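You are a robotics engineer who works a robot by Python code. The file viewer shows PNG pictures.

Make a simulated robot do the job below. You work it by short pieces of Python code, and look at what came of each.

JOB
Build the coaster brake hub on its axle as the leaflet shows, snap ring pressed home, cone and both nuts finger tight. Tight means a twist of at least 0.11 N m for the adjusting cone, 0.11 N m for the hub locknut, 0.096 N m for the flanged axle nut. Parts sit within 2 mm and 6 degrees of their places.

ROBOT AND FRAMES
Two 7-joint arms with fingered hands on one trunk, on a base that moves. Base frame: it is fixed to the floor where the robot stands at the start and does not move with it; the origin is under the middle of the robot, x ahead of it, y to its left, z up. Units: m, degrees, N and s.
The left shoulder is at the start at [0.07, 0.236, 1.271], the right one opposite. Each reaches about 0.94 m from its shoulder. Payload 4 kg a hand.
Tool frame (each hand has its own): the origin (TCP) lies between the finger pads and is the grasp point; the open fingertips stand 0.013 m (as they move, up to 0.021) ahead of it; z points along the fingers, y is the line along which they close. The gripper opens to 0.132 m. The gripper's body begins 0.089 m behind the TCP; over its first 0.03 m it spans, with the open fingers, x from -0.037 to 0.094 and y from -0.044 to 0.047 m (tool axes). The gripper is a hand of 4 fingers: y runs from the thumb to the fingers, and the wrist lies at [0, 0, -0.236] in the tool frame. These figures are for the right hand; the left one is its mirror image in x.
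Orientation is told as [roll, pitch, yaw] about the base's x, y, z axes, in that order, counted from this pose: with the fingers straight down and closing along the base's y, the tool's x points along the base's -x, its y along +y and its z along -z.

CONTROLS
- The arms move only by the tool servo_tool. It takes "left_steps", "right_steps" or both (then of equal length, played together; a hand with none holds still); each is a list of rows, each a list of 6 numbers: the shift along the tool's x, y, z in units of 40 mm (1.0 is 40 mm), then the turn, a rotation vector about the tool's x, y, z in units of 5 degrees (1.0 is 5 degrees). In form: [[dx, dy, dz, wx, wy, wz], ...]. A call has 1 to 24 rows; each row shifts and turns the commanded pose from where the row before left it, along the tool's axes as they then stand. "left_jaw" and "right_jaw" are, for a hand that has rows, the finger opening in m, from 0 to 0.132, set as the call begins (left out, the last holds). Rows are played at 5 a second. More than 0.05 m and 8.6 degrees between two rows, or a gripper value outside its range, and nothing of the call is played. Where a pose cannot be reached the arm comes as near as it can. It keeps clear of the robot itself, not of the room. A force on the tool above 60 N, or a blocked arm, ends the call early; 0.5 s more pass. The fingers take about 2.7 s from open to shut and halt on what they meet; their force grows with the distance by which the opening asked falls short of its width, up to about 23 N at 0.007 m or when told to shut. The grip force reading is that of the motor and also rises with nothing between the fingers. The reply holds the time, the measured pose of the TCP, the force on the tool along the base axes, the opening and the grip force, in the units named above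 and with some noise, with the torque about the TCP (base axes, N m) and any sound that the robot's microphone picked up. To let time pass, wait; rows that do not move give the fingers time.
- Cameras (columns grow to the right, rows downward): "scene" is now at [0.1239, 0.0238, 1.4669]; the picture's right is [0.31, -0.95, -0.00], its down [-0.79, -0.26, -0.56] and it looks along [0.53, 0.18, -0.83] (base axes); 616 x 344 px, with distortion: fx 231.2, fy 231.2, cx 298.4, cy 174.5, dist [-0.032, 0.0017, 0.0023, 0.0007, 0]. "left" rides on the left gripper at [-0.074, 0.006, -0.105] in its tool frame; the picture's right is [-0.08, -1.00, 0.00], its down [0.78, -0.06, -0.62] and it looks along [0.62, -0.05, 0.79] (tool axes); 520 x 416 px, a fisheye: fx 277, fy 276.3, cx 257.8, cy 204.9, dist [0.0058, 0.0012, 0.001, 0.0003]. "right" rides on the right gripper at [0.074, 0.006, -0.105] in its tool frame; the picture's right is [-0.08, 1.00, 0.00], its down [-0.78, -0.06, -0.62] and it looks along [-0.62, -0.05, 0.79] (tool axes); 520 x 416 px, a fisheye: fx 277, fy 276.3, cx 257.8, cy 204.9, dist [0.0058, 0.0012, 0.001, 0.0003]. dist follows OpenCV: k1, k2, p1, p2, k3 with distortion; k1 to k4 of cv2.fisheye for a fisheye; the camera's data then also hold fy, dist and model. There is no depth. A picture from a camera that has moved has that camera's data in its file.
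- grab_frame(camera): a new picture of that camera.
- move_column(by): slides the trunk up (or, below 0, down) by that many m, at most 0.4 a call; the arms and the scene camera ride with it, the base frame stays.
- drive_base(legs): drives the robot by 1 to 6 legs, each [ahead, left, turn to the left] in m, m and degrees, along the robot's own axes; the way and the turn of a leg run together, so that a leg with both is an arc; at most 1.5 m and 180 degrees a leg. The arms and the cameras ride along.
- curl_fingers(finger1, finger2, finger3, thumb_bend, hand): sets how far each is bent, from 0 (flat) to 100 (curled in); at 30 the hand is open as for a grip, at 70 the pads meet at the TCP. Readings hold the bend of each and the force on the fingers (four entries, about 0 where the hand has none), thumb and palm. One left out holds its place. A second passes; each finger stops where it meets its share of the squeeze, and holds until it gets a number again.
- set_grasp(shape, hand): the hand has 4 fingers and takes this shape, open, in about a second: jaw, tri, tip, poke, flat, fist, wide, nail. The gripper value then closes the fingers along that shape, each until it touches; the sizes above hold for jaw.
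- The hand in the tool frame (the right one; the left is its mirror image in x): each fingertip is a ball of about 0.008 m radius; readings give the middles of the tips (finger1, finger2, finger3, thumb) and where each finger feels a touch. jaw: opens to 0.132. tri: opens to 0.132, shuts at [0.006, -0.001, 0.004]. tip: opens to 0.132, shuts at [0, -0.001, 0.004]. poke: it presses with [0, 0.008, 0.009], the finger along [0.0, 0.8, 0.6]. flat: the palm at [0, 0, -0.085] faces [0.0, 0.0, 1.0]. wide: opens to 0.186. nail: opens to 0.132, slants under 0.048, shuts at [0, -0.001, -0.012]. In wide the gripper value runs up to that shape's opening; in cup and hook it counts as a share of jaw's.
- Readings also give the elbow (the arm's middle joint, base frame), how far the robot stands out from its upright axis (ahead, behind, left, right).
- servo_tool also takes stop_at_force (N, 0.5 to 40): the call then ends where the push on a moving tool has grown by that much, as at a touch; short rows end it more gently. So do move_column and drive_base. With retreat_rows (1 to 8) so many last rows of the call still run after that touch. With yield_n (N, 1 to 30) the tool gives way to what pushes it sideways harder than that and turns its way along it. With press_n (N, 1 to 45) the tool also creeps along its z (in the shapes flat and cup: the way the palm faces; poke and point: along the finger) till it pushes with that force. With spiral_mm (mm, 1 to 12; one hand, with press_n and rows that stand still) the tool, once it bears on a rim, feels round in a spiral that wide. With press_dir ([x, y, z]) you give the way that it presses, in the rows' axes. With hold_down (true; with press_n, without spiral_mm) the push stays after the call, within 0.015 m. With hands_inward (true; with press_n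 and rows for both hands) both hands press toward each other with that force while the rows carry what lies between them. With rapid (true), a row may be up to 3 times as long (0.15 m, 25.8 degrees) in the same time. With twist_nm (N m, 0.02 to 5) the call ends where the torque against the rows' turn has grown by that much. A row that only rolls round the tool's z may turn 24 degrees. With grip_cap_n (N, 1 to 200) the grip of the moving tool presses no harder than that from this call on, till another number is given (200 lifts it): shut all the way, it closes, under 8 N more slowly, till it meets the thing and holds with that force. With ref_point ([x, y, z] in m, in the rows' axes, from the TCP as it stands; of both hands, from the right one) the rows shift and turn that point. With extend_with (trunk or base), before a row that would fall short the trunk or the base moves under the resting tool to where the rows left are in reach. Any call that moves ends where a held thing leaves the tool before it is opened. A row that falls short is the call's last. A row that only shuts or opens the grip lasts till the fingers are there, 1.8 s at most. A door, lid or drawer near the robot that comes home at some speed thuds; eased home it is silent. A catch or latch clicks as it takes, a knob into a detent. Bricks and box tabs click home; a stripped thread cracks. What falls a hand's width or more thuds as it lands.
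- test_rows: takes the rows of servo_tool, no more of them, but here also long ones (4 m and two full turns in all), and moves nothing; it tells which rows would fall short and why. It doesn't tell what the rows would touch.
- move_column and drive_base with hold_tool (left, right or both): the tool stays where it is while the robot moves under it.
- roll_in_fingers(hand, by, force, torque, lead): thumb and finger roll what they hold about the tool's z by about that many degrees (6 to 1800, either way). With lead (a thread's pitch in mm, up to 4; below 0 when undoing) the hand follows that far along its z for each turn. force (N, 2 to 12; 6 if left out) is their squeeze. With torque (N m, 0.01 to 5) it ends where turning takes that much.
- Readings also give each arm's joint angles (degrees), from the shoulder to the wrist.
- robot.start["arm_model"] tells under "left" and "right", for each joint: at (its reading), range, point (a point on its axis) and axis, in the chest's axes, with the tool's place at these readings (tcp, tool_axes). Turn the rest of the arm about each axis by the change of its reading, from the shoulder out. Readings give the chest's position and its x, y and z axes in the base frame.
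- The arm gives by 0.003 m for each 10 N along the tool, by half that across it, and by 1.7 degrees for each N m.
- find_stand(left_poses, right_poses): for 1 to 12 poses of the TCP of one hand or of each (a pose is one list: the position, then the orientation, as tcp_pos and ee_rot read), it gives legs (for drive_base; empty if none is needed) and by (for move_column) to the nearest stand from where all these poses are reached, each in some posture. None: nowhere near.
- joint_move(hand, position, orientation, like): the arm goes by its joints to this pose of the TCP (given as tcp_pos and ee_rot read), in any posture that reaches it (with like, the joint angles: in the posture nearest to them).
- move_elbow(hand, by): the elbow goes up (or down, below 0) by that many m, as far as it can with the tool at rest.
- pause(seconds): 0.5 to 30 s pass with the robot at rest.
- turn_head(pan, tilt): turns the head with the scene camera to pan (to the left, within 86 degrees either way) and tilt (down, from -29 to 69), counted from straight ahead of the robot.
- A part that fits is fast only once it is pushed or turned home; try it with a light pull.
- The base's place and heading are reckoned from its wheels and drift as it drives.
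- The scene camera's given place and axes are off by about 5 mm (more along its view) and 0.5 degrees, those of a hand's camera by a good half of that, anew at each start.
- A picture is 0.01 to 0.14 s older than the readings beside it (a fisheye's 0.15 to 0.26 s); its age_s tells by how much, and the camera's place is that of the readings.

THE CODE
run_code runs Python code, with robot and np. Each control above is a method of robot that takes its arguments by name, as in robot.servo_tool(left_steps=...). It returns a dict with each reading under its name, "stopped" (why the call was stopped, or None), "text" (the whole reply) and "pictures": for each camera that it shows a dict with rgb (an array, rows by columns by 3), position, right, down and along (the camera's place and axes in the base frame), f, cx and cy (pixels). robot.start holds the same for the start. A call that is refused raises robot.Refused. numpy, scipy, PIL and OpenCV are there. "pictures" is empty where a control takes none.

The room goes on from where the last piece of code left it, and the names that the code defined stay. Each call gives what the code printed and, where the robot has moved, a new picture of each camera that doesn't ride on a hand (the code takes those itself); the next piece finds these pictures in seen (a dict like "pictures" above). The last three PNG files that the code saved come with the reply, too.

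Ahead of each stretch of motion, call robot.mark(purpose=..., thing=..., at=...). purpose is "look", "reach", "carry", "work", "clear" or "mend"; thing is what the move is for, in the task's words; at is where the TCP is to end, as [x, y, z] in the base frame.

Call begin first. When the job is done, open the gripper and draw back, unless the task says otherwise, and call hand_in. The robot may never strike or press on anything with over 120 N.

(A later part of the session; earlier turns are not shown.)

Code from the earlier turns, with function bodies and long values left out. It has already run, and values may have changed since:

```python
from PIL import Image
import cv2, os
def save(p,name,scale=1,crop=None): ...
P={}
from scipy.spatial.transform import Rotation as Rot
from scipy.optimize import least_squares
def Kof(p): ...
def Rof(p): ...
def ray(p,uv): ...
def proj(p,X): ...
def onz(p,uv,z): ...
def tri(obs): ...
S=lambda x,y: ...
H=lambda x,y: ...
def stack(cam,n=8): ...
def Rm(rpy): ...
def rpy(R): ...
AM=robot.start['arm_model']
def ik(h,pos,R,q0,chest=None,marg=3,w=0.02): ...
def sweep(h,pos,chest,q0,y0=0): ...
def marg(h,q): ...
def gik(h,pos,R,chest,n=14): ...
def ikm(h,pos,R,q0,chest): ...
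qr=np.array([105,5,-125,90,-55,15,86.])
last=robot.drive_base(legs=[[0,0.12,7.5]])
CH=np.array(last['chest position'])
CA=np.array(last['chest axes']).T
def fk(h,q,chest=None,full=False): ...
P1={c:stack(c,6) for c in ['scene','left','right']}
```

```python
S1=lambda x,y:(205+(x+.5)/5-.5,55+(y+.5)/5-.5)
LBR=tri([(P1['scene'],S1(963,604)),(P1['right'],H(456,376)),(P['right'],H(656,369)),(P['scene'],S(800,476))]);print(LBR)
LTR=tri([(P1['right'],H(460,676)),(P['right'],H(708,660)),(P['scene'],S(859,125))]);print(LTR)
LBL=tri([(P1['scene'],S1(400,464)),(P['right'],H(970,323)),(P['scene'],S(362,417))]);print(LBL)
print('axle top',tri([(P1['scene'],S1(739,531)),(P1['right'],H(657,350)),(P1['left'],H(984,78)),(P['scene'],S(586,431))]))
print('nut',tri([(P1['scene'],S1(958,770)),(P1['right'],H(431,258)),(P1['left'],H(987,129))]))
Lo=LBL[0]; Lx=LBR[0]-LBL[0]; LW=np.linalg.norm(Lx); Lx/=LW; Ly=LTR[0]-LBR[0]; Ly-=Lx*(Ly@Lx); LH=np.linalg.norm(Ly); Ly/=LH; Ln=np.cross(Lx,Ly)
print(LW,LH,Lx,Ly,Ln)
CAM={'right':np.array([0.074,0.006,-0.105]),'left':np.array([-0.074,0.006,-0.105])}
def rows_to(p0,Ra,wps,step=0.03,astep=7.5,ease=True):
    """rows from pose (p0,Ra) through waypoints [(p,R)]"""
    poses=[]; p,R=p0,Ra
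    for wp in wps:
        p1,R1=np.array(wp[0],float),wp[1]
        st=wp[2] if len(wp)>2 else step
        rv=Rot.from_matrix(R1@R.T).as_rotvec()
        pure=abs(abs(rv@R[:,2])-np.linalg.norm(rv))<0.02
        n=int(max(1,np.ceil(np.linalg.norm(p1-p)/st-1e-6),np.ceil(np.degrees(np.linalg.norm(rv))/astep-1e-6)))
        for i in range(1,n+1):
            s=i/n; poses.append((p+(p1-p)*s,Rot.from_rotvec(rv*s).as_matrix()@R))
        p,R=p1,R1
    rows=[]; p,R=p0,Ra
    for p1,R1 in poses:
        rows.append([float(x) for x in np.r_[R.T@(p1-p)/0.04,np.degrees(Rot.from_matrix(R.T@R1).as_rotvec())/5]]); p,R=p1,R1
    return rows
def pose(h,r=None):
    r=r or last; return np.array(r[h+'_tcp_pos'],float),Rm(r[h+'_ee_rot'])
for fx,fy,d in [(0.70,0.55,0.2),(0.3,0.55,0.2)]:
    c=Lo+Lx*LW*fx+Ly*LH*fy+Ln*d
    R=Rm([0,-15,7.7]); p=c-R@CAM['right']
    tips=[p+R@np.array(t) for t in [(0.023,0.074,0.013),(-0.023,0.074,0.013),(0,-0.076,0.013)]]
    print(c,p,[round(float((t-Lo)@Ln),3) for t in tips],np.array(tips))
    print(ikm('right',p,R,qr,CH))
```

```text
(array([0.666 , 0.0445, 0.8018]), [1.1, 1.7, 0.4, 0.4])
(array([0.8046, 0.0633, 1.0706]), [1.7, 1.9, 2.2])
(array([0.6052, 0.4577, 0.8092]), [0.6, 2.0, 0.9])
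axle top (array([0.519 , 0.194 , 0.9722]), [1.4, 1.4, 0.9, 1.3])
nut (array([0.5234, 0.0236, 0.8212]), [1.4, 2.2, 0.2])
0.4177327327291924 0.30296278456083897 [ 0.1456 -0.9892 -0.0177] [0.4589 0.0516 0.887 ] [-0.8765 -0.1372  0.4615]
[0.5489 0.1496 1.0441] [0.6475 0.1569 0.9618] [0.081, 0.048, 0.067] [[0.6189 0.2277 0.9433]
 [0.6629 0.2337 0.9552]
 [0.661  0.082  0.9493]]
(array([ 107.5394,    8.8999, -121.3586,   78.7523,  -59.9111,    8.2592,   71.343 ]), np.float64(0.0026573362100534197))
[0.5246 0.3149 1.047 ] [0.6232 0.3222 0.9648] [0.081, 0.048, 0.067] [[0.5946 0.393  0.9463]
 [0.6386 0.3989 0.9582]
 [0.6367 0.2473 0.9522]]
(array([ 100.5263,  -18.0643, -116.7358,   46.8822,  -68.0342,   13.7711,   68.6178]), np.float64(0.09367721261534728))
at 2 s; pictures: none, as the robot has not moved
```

```python
LOG=[]; PICS={}
def brief(r,h):
    s=f"t={r['t']} {h} pos={r[h+'_tcp_pos']} rot={r[h+'_ee_rot']} F={r[h+'_force']} M={r[h+'_moment']} open={r[h+'_opening']} grip={r[h+'_grasp_force']} ff={r[h+'_finger forces']}"
    if r['stopped']: s+=' STOPPED: '+str(r['stopped'])
    known=('t:','left_','right_','trunk travel','robot x','stands out','chest ','head pan','at ')
    ex=[l for l in r['text'].split('\n') if l.strip() and not l.startswith(known)]
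    print(s, '|| '+' | '.join(ex) if ex else '')
def upd(r,h=None):
    global last,CH,CA
    last=r; LOG.append({k:v for k,v in r.items() if k!='pictures'})
    CH=np.array(r['chest position']); CA=np.array(r['chest axes']).T
    if h:
        for x in ([h] if isinstance(h,str) else h): brief(r,x)
    return r
def go(h,wps,jaw=None,step=0.04,astep=8,start=None,**kw):
    p0,Ra=start if start is not None else pose(h)
    rows=rows_to(p0,Ra,wps,step,astep)
    r=None
    while rows:
        part,rows=rows[:24],rows[24:]
        a={h+'_steps':part}
        if jaw is not None: a[h+'_jaw']=float(jaw)
        r=upd(robot.servo_tool(**a,**kw),h)
        if r['stopped']: break
    return r
def shot(cam,name,n=4):
    p=stack(cam,n); p['cam']=cam
    if cam!='scene': p['tcp'],p['Rt']=pose(cam); p['tips']=np.array(last[cam+'_fingertips']); p['open']=last[cam+'_opening']
    PICS[name]=p; return p
def rectify(p,o,ex,ey,w,h,res=0.0004):
    u=np.arange(0,w,res); v=np.arange(h,0,-res); U,V=np.meshgrid(u,v)
    X=o+U[...,None]*ex+V[...,None]*ey
    uv=proj(p,X.reshape(-1,3)).reshape(U.shape+(2,)).astype(np.float32)
    return cv2.remap(p['rgb'],uv[...,0],uv[...,1],cv2.INTER_LANCZOS4)
def sharpen(im,s=2,a=1.0):
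    f=im.astype(np.float32); return np.clip(f+a*(f-cv2.GaussianBlur(f,(0,0),s)),0,255).astype(np.uint8)
c=Lo+Lx*LW*0.72+Ly*LH*0.53+Ln*0.185
R=Rm([0,-8,7.7]); p=c-R@CAM['right']; print(c,p)
robot.mark(purpose='look',thing='leaflet',at=list(map(float,p)))
go('right',[(p*0.6+pose('right')[0]*0.4+[0,-0.01,0.02],Rm([0,-5,7.7])),(p,R)])
q=shot('right','leafR',8)
save(q,'r.png',2)
im=rectify(q,Lo+Lx*LW*0.42-Ly*0.01,Lx,Ly,LW*0.62,LH,0.00022); Image.fromarray(sharpen(im,3,0.8)).save('a.png')
```

```text
[0.5605 0.1431 1.0316] [0.6484 0.1489 0.938 ]
t=4.6 right pos=[0.6496, 0.1473, 0.9376] rot=[0.0, -7.7, 7.9] F=[-0.3, -0.1, -0.6] M=[-0.01, -0.01, -0.02] open=0.132 grip=0.1 ff=[0.0, 0.0, 0.0, 0.0, 0.1, 0.1] || right joints allow a turn about the tool's z of: [120.0, -250.0]
at 5 s; pictures: scene, r.png, a.png
```

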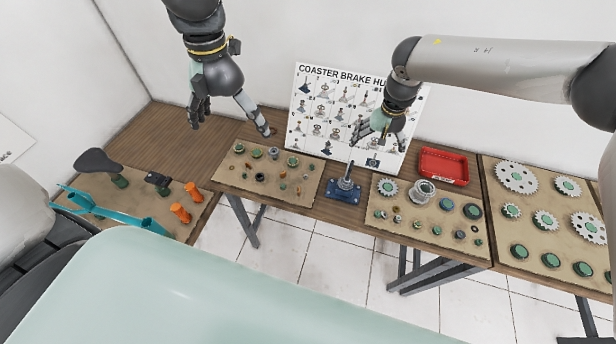

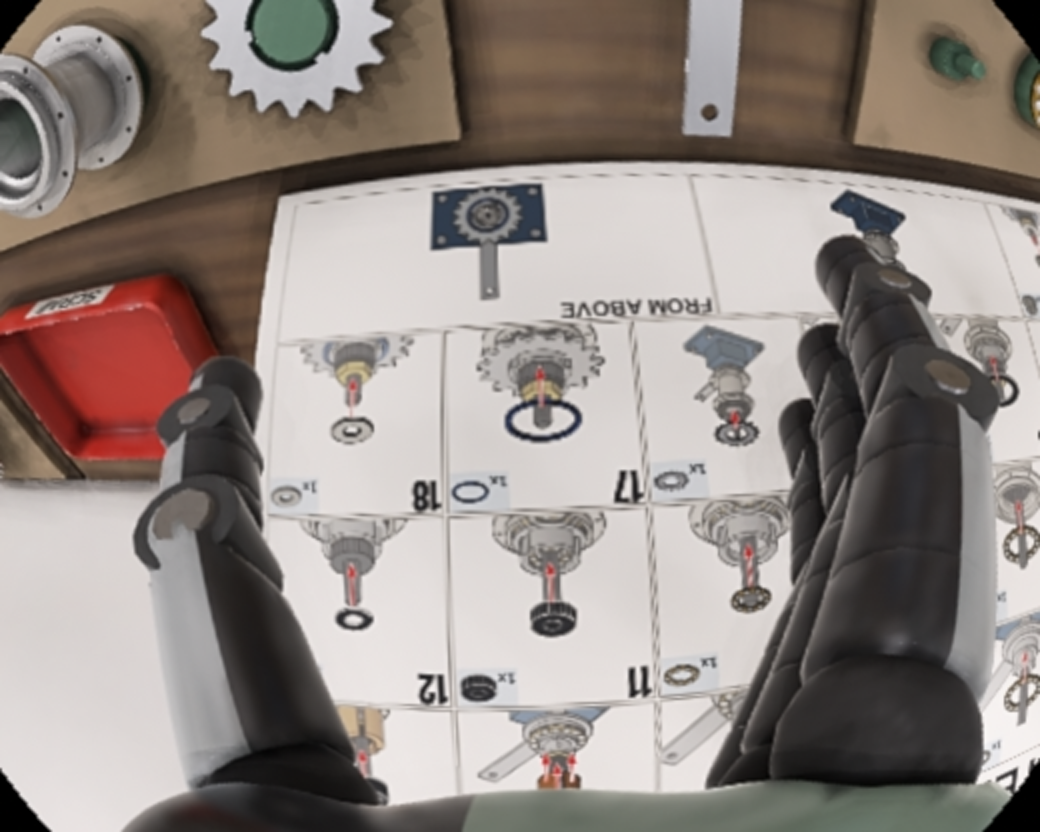

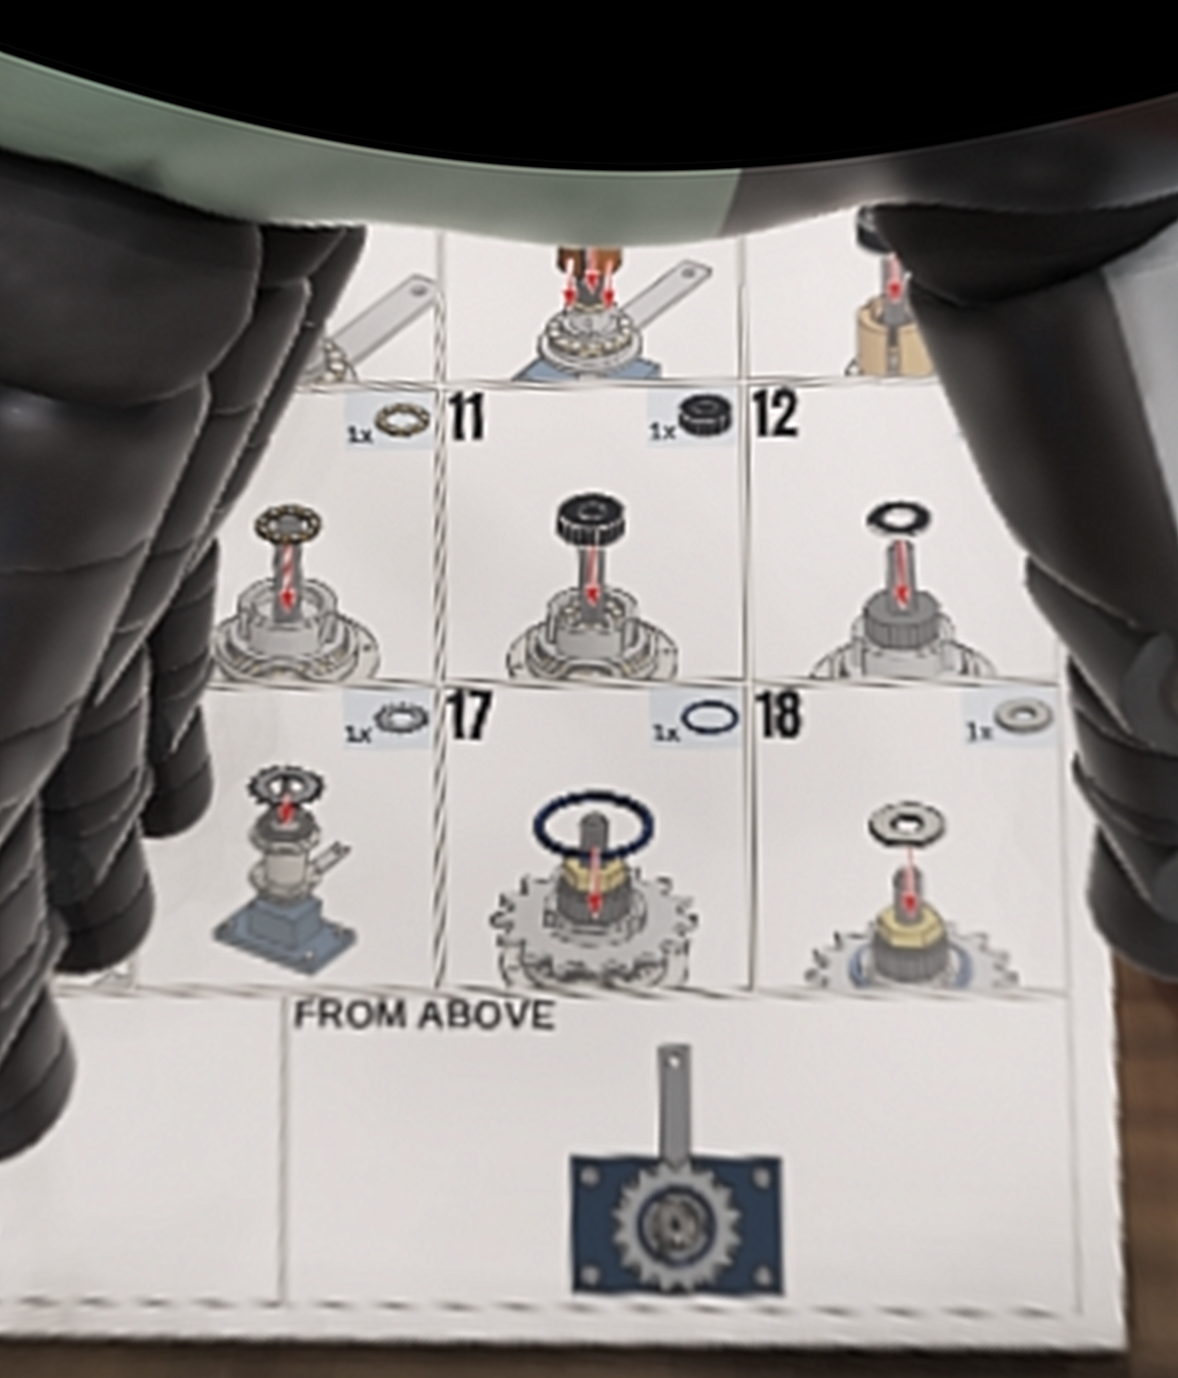

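```python
c=Lo+Lx*LW*0.66+Ly*LH*0.78+Ln*0.185
R=Rm([0,-13,7.7]); p=c-R@CAM['right']; print(c,p)
robot.mark(purpose='look',thing='leaflet',at=list(map(float,p)))
go('right',[(p,R)])
q=shot('right','leafRT',8)
im=rectify(q,Lo+Lx*LW*0.3+Ly*LH*0.38,Lx,Ly,LW*0.72,LH*0.6,0.0002); Image.fromarray(sharpen(im,3,0.8)).save('a.png')
c=Lo+Lx*LW*0.27+Ly*LH*0.62+Ln*0.19
R=Rm([0,-18,9]); p=c-R@CAM['right']; print(c,p,ikm('right',p,R,qr,CH))
robot.mark(purpose='look',thing='leaflet',at=list(map(float,p)))
go('right',[(p,R)])
q=shot('right','leafL',8)
im=rectify(q,Lo-Ly*0.01,Lx,Ly,LW*0.62,LH,0.00022); Image.fromarray(sharpen(im,3,0.8)).save('b.png')
save(q,'r.png',2)
```

```text
[0.5916 0.1718 1.0993] [0.6873 0.1787 1.0136]
t=5.6 right pos=[0.6851, 0.177, 1.0142] rot=[-0.1, -13.1, 7.3] F=[-0.3, -0.1, 0.8] M=[0.0, -0.01, -0.01] open=0.132 grip=0.1 ff=[0.0, 0.0, 0.0, 0.1, 0.1, 0.0] || right joints allow a turn about the tool's z of: [120.0, -250.0]
[0.5413 0.3298 1.0615] [0.6438 0.3399 0.9845] (array([ 101.1203,  -22.5809, -119.4559,   38.6797,  -67.0332,   16.4428,   65.0402]), np.float64(0.23755644663116446))
t=7.8 right pos=[0.6412, 0.3409, 0.9835] rot=[0.2, -18.3, 9.2] F=[1.3, 0.4, 0.2] M=[0.01, -0.02, 0.01] open=0.132 grip=0.0 ff=[0.1, 0.0, 0.1, 0.0, 0.0, 0.1] || right joints allow a turn about the tool's z of: [130.0, -40.0]
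at 8 s; pictures: scene, a.png, b.png, r.png
```

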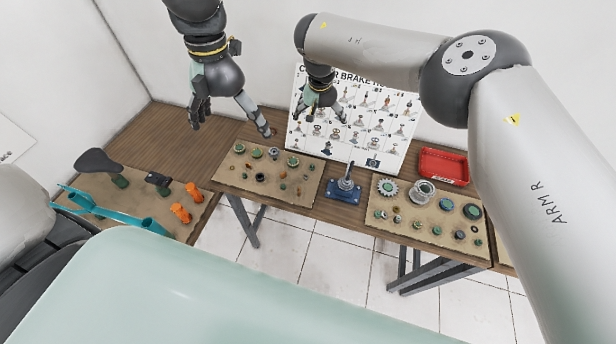

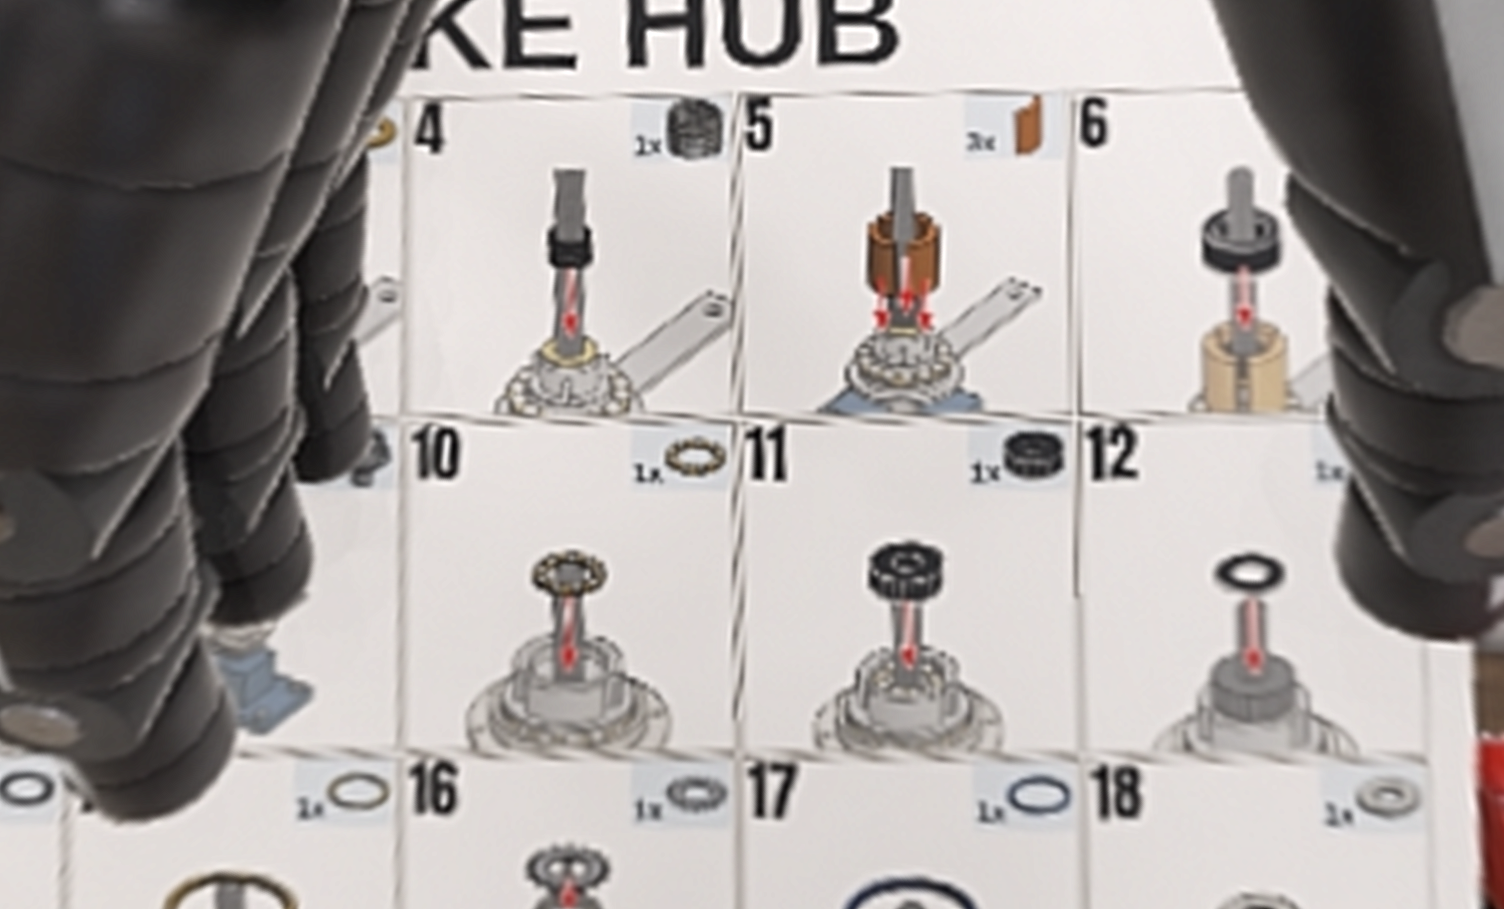

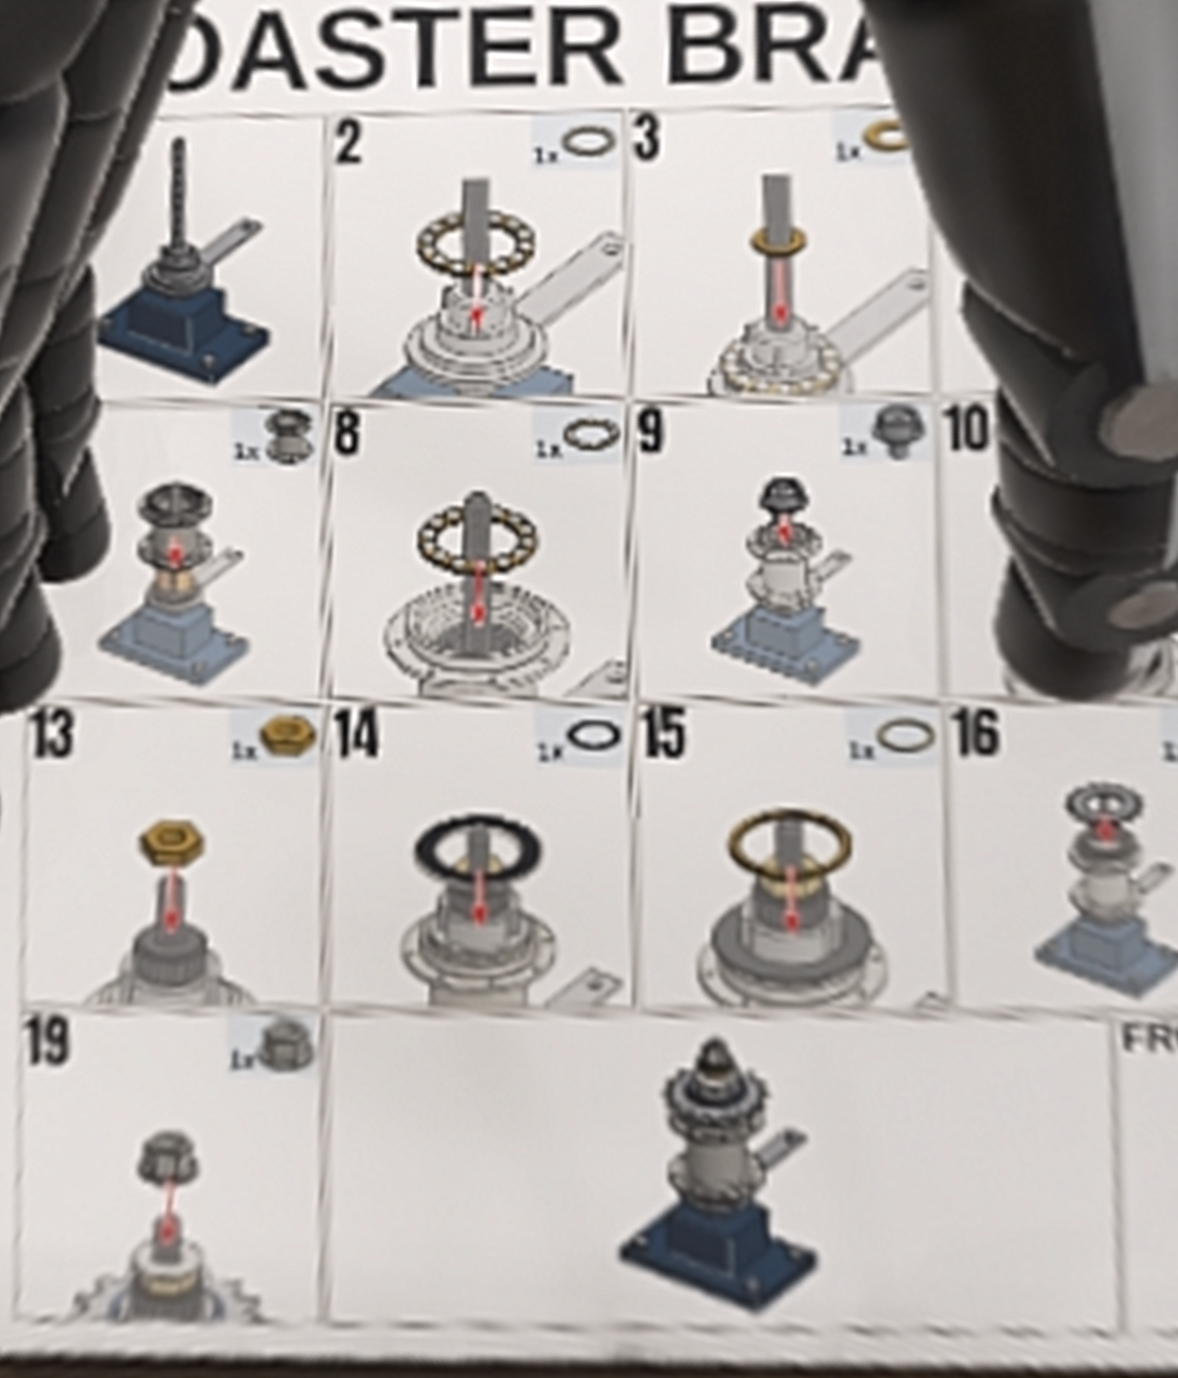

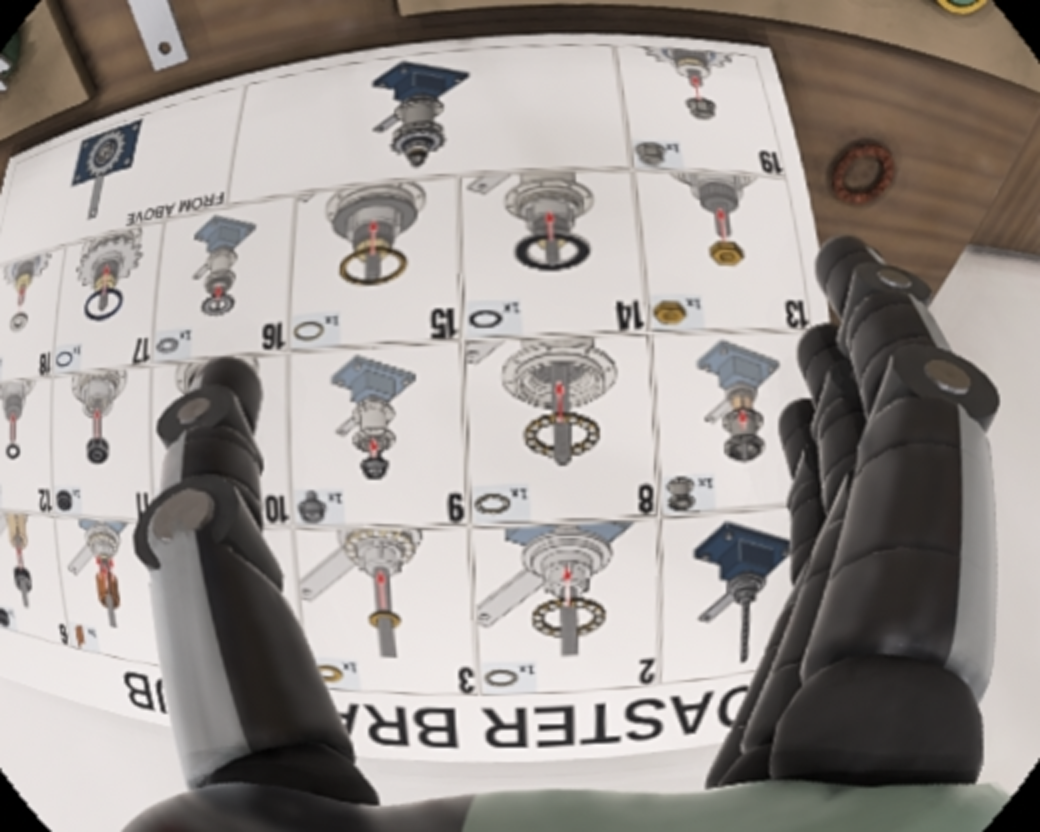

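```python
print([robot.grab_frame(camera='right')['pictures']['right']['position'] for i in range(3)])
p=np.array([0.505,0.335,0.935]); R=Rm([0,0,60]); print(ikm('right',p,R,qr,CH))
robot.mark(purpose='look',thing='parts on the left mat',at=list(map(float,p)))
go('right',[(p,R)])
q=shot('right','matL',8)
save(q,'r.png',3)
```

```text
[array([0.5378, 0.3296, 1.0609]), array([0.5378, 0.3296, 1.0609]), array([0.5378, 0.3296, 1.0609])]
(array([ 101.7941,  -18.9422, -117.1241,   58.687 ,  -68.4108,   25.2936,   27.473 ]), np.float64(0.09256876560009851))
t=9.8 right pos=[0.5069, 0.335, 0.936] rot=[0.2, -0.1, 60.2] F=[0.4, -0.8, 0.6] M=[-0.01, 0.0, 0.01] open=0.132 grip=0.1 ff=[0.0, 0.1, 0.1, 0.0, 0.1, 0.1] || right joints allow a turn about the tool's z of: [150.0, -40.0]
at 10 s; pictures: scene, r.png
```

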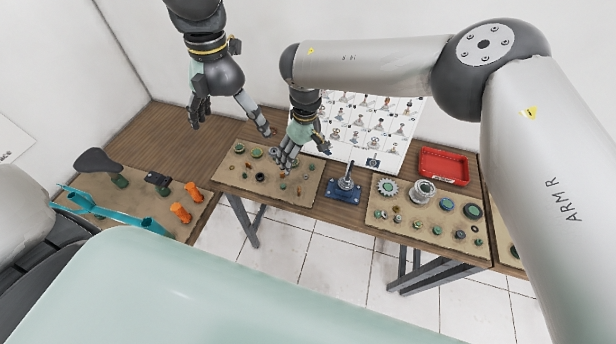

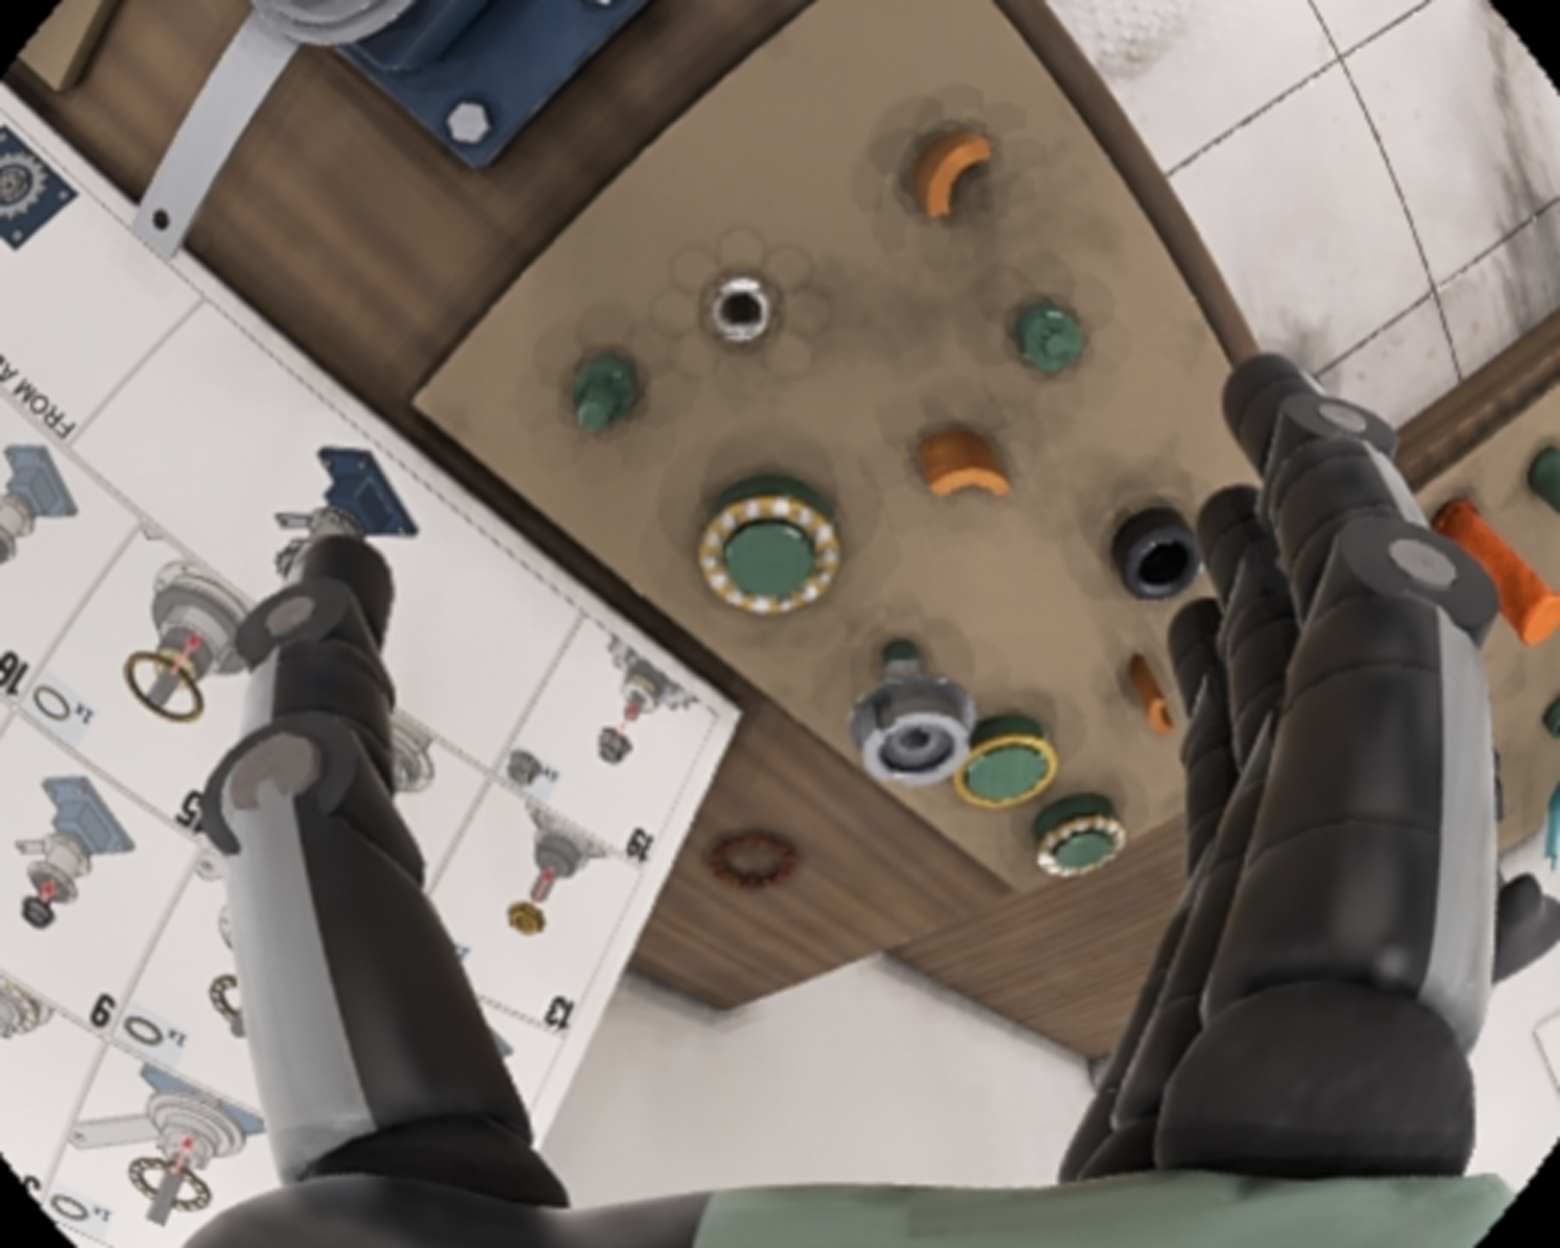

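```python
HD=7.7
def Rw(h,yaw,tilt=0):
    """yaw relative to heading; tilt>0 swings the fingers away from the camera side"""
    s=-1 if h=='right' else 1
    return Rm([0,0,HD+yaw])@Rot.from_euler('y',s*tilt,degrees=True).as_matrix()
print(Rw('right',90,25))
p=np.array([0.535,0.235,1.005]); R=Rw('right',70,-8)
robot.mark(purpose='look',thing='axle and brake cone',at=list(map(float,p)))
go('right',[([0.515,0.305,0.995],Rw('right',60,-3)),(p,R)])
q=shot('right','ax1',1); q2=stack('right',1); print('noise between frames',np.abs(q['rgb'].astype(int)-q2['rgb']).mean())
q=shot('right','ax1',8)
save(q,'r.png',3)
p=np.array([0.533,0.075,0.925]); R=Rw('right',90,24)
robot.mark(purpose='look',thing='axle and brake cone',at=list(map(float,p)))
go('right',[([0.535,0.14,1.0],Rw('right',82,8)),(p,R)])
q=shot('right','ax2',8)
save(q,'r2.png',3)
```

```text
[[ 0.1214 -0.991  -0.0566]
 [-0.8981 -0.134   0.4188]
 [-0.4226  0.     -0.9063]]
t=11.1 right pos=[0.5342, 0.2369, 1.0049] rot=[-0.2, 8.3, 77.3] F=[0.1, 0.4, 0.2] M=[0.03, 0.03, 0.01] open=0.132 grip=0.1 ff=[0.1, 0.0, 0.0, 0.0, 0.0, 0.1] || right joints allow a turn about the tool's z of: [170.0, -100.0]
noise between frames 1.2812530818540433
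t=13.4 right pos=[0.5343, 0.0737, 0.9269] rot=[0.1, -24.0, 97.5] F=[0.1, -0.7, 0.0] M=[-0.01, -0.02, 0.04] open=0.132 grip=0.0 ff=[0.0, 0.1, 0.0, 0.0, 0.2, 0.0] || right joints allow a turn about the tool's z of: [210.0, -150.0]
at 13 s; pictures: scene, r.png, r2.png
```

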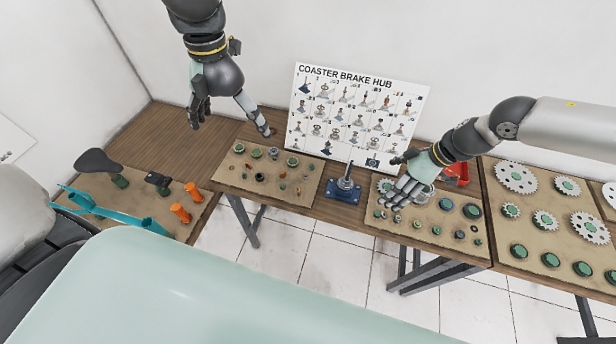

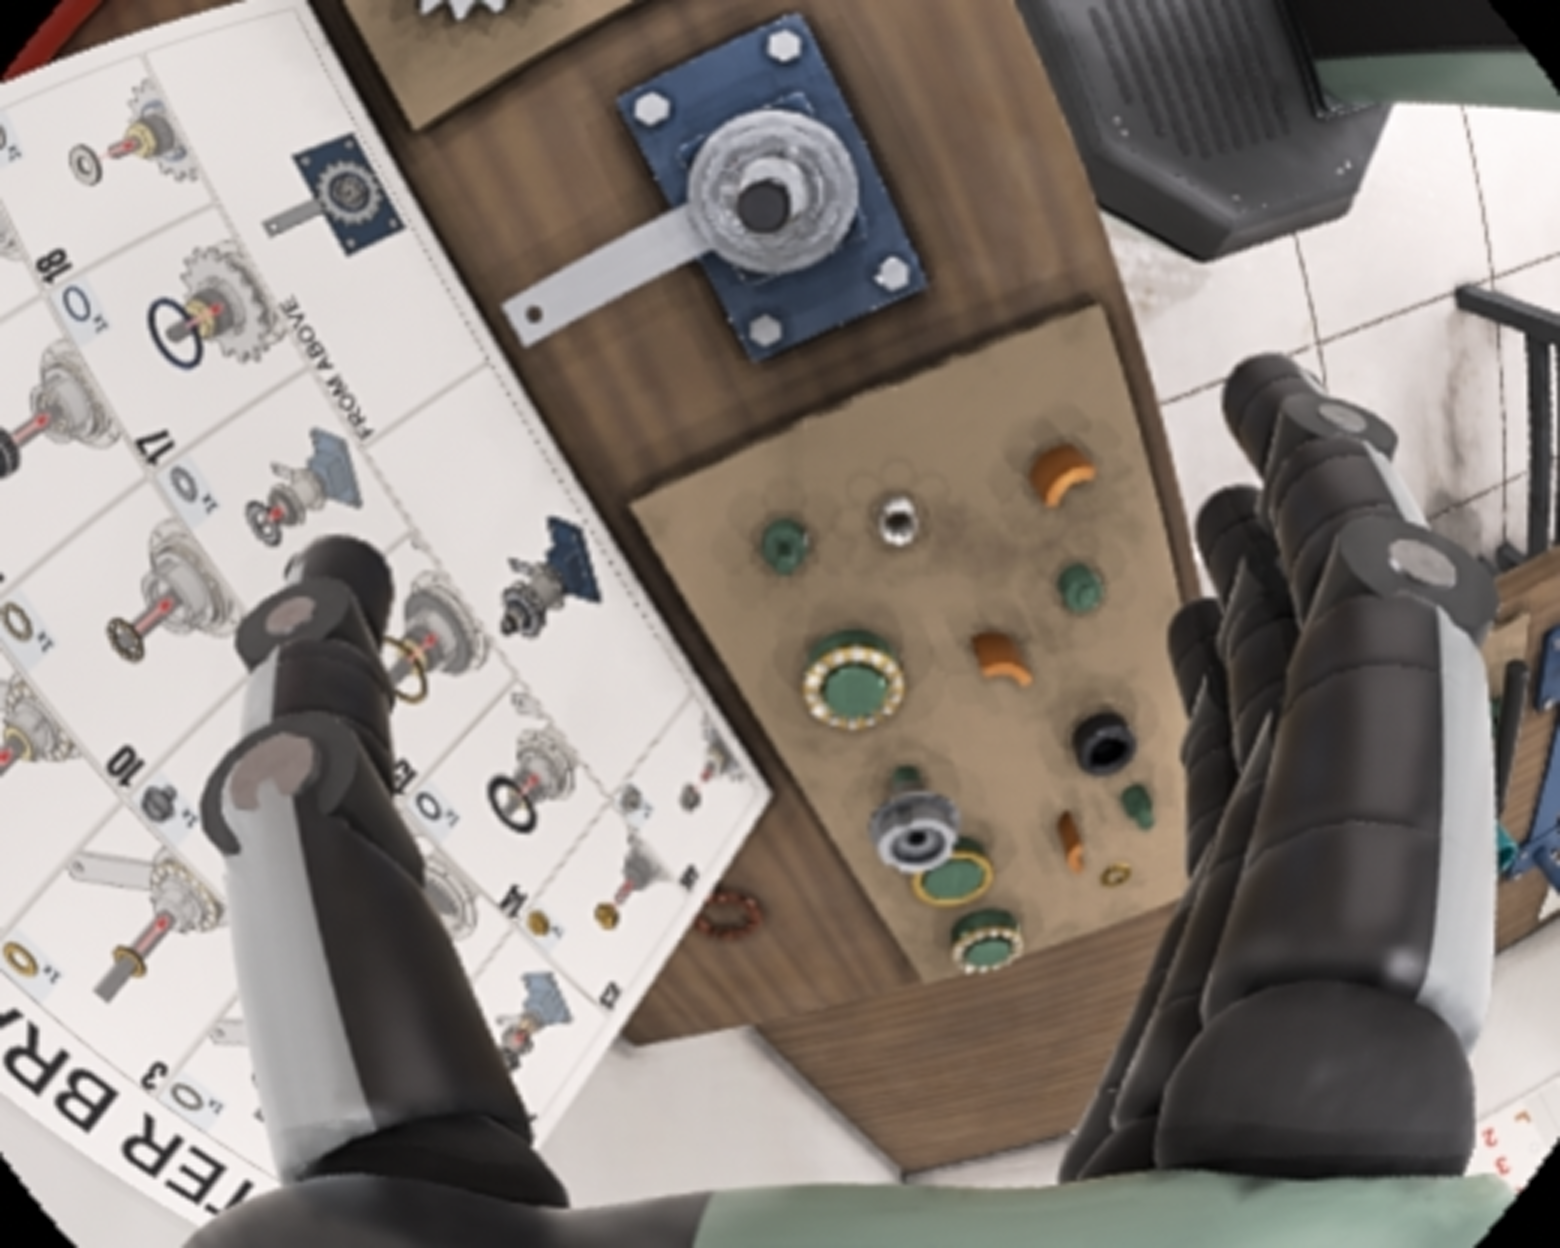

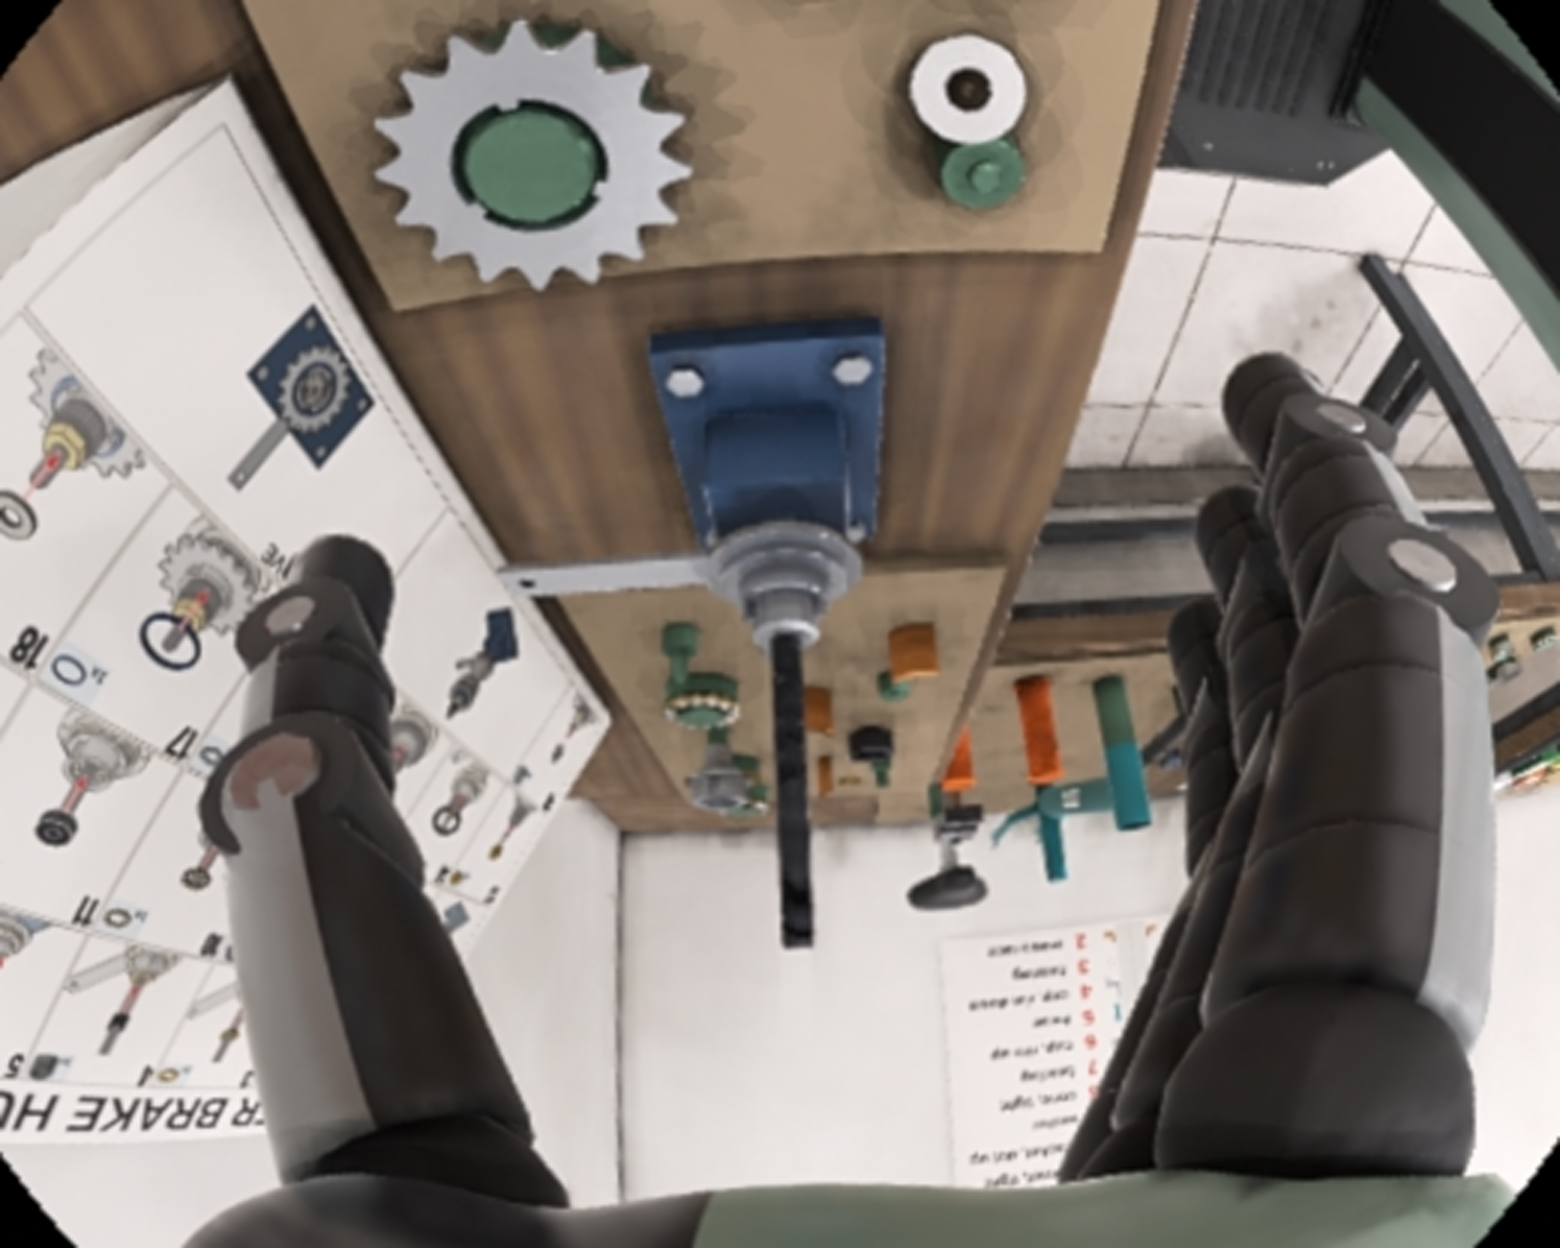

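```python
T3=lambda x,y:((x+.5)/3-.5,(y+.5)/3-.5)
PICS['p1r']=dict(P1['right'],cam='right'); PICS['p1l']=dict(P1['left'],cam='left'); PICS['p1s']=dict(P1['scene'],cam='scene')
OBS={}
def ob(pic,f,**pts):
    for k,v in pts.items(): OBS[(pic,k)]=np.array(f(*v))
ob('ax1',T3,bRF=(651,108),bRN=(784,46),bLN=(892,273),bLF=(765,330),hole=(534,315),top=(763,206),mLfr=(629,503),mLnr=(1102,303),mRfl=(416,130),lBL=(772,795),spring=(899,521),retA=(853,689),rusty=(729,913),spacer=(952,877),retB=(987,946))
ob('ax2',T3,bRF=(685,381),bRN=(852,369),hole=(526,583),top=(797,941),mRfl=(396,311),mRnl=(1104,251),mLnr=(1006,566),lBR=(230,75),lBL=(610,718))
ob('matL',T3,bLF=(468,122),hole=(161,219),mLfr=(411,403),lBL=(741,711),spring=(741,309),retA=(769,557),rusty=(753,860),spacer=(1005,770),retB=(1082,847))
ob('leafR',H,hole=(709,112),lBR=(280,197),mRfl=(461,140),mLfr=(854,146))
ob('leafL',H,hole=(165,48),lBL=(768,45),mLfr=(398,16),rusty=(862,172))
ob('p1r',H,bRN=(572,240),bLN=(671,238),bRF=(573,291),bLF=(669,287),mLnr=(715,160),mLfr=(698,351),mRnl=(523,166),mRfl=(537,361),spring=(757,271),retA=(806,315),top=(657,350),lBR=(456,376))
CAL={'left':np.zeros(6),'right':np.zeros(6),'scene':np.zeros(6)}   # camera-frame shift (m), rotvec (rad)
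DP={}
def adj(p,c=None,d=None):
    c=CAL[p['cam']] if c is None else c
    R=Rof(p); q=dict(p); pos=p['position']+R@c[:3]; R=R@cv2.Rodrigues(np.array(c[3:],float))[0]
    if d is not None:
        dR=cv2.Rodrigues(np.array(d[3:],float))[0]; piv=p['position']+np.array(p['along'])*0.128
        pos=piv+dR@(pos-piv)+d[:3]; R=dR@R
    q['position']=pos; q['right'],q['down'],q['along']=R.T; return q
def A(name): return adj(PICS[name],d=DP.get(name))
from scipy.sparse import lil_matrix
PT={}
def BA(sp=0.0004,sr=0.12,verbose=True,W={}):
    names=sorted({k[1] for k in OBS}); names=[n for n in names if sum(k[1]==n for k in OBS)>1]
    pics=sorted({k[0] for k in OBS if k[1] in names}); cams=['left','right','scene']
    X0=[tri([(A(p),OBS[(p,n)]) for p in pics if (p,n) in OBS])[0] for n in names]
    idx={p:[i for i,n in enumerate(names) if (p,n) in OBS] for p in pics}
    uv={p:np.array([OBS[(p,names[i])] for i in idx[p]]) for p in pics}
    sg={p:np.array([0.25 if names[i].startswith('f_') else 0.45 for i in idx[p]])[:,None] for p in pics}
    sc=np.r_[[1e-3]*3,[np.pi/180]*3]; n0=18+6*len(pics)
    x0=np.r_[np.concatenate([CAL[c]/sc for c in cams]),np.zeros(6*len(pics)),np.ravel(X0)*1000]
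    def f(x):
        X=x[n0:].reshape(-1,3)/1000; r=[]
        for j,p in enumerate(pics):
            ci=cams.index(PICS[p]['cam']); q=adj(PICS[p],x[6*ci:6*ci+6]*sc,x[18+6*j:24+6*j]*sc)
            e=((proj(q,X[idx[p]])-uv[p])/sg[p]).ravel(); r.append(np.sign(e)*np.sqrt(8*(np.sqrt(1+e*e/4)-1)))
        r.append(x[:18]/np.r_[[3]*3,[.3]*3,[3]*3,[.3]*3,[5]*3,[.5]*3])
        r.append(x[18:n0]/np.tile(np.r_[[sp*1000]*3,[sr]*3],len(pics)))
        return np.concatenate(r)
    m=len(f(x0)); Sp=lil_matrix((m,len(x0)),dtype=int); k=0
    for j,p in enumerate(pics):
        ci=cams.index(PICS[p]['cam'])
        for i in idx[p]:
            Sp[k:k+2,6*ci:6*ci+6]=1; Sp[k:k+2,18+6*j:24+6*j]=1; Sp[k:k+2,n0+3*i:n0+3*i+3]=1; k+=2
    for i in range(n0): Sp[k+i,i]=1
    from scipy.optimize._numdiff import approx_derivative,group_columns
    g=group_columns(Sp); x=x0.copy()
    for it in range(12):
        J=approx_derivative(f,x,method='2-point',abs_step=1e-4,sparsity=(Sp,g)).toarray(); N=J.T@J
        dx=np.linalg.solve(N+1e-6*np.eye(len(x)),-J.T@f(x)); x+=dx
        if np.abs(dx).max()<0.01: break
    sd=np.sqrt(np.diag(np.linalg.inv(N+1e-6*np.eye(len(x)))))
    for i,c in enumerate(cams):
        CAL[c]=x[6*i:6*i+6]*sc
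        if verbose: print(c,x[6*i:6*i+6].round(2),'+-',sd[6*i:6*i+6].round(2))
    for i,n in enumerate(names): PT[n]=x[n0+3*i:n0+3*i+3]/1000
    for j,p in enumerate(pics):
        DP[p]=x[18+6*j:24+6*j]*sc
        e=np.linalg.norm(proj(A(p),np.array([PT[names[i]] for i in idx[p]]))-uv[p],axis=1)
        if verbose: print(p,len(e),x[18+6*j:24+6*j].round(2),'med %.2f max %.2f'%(np.median(e),e.max()),names[idx[p][int(e.argmax())]])
    if verbose:
        for i,n in enumerate(names):
            if not n.startswith('f_'): print(n,PT[n],sd[n0+3*i:n0+3*i+3].round(1))
BA()
```

```text
left [0. 0. 0. 0. 0. 0.] +- [3.  3.  3.  0.3 0.3 0.3]
right [-4.14  5.57  2.19 -0.62  0.04 -0.32] +- [0.78 1.07 1.02 0.12 0.12 0.13]
scene [0. 0. 0. 0. 0. 0.] +- [5.  5.  5.  0.5 0.5 0.5]
ax1 15 [ 0.26  1.64  0.67  0.54 -0.19 -0.34] med 0.45 max 1.09 rusty
ax2 9 [ 0.04 -0.09 -0.46 -0.13 -0.06  0.26] med 0.37 max 1.23 hole
leafL 4 [ 1.05  0.08 -0.01 -0.07 -0.22  0.07] med 0.65 max 0.80 lBL
leafR 4 [-0.54 -0.13 -0.01 -0.09  0.11  0.07] med 0.33 max 0.88 mLfr
matL 9 [-0.88 -1.44 -0.13 -0.32  0.11  0.01] med 0.50 max 0.75 spring
p1r 12 [ 0.07 -0.07 -0.06  0.11  0.12 -0.05] med 0.67 max 1.52 top
bLF [0.5446 0.2388 0.8238] [0.7 0.6 2. ]
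bLN [0.4955 0.2299 0.8276] [0.7 0.8 2.7]
bRF [0.5567 0.1491 0.8258] [0.5 0.6 1.3]
bRN [0.5076 0.1423 0.8253] [0.6 0.6 1.3]
hole [0.6081 0.2025 0.864 ] [0.5 0.5 1.3]
lBL [0.6083 0.4524 0.8196] [0.9 1.3 2. ]
lBR [0.6674 0.041  0.8158] [0.7 0.6 1.4]
mLfr [0.617  0.2885 0.8209] [0.6 0.6 1.6]
mLnr [0.4205 0.2598 0.8212] [0.8 0.8 1.6]
mRfl [0.6406 0.122  0.8203] [0.5 0.5 1.3]
mRnl [0.443  0.0934 0.8195] [0.8 0.8 1.6]
retA [0.5527 0.3889 0.8378] [1.  1.6 2.8]
retB [0.5214 0.5741 0.8506] [1.3 7.2 5. ]
rusty [0.6616 0.5365 0.82  ] [2.2 3.4 3.5]
spacer [0.5316 0.5157 0.843 ] [1.3 5.  4.4]
spring [0.5173 0.324  0.8274] [0.7 0.9 2.5]
top [0.5254 0.1891 0.9794] [0.6 0.6 1.4]
at 13 s; pictures: none, as the robot has not moved
```

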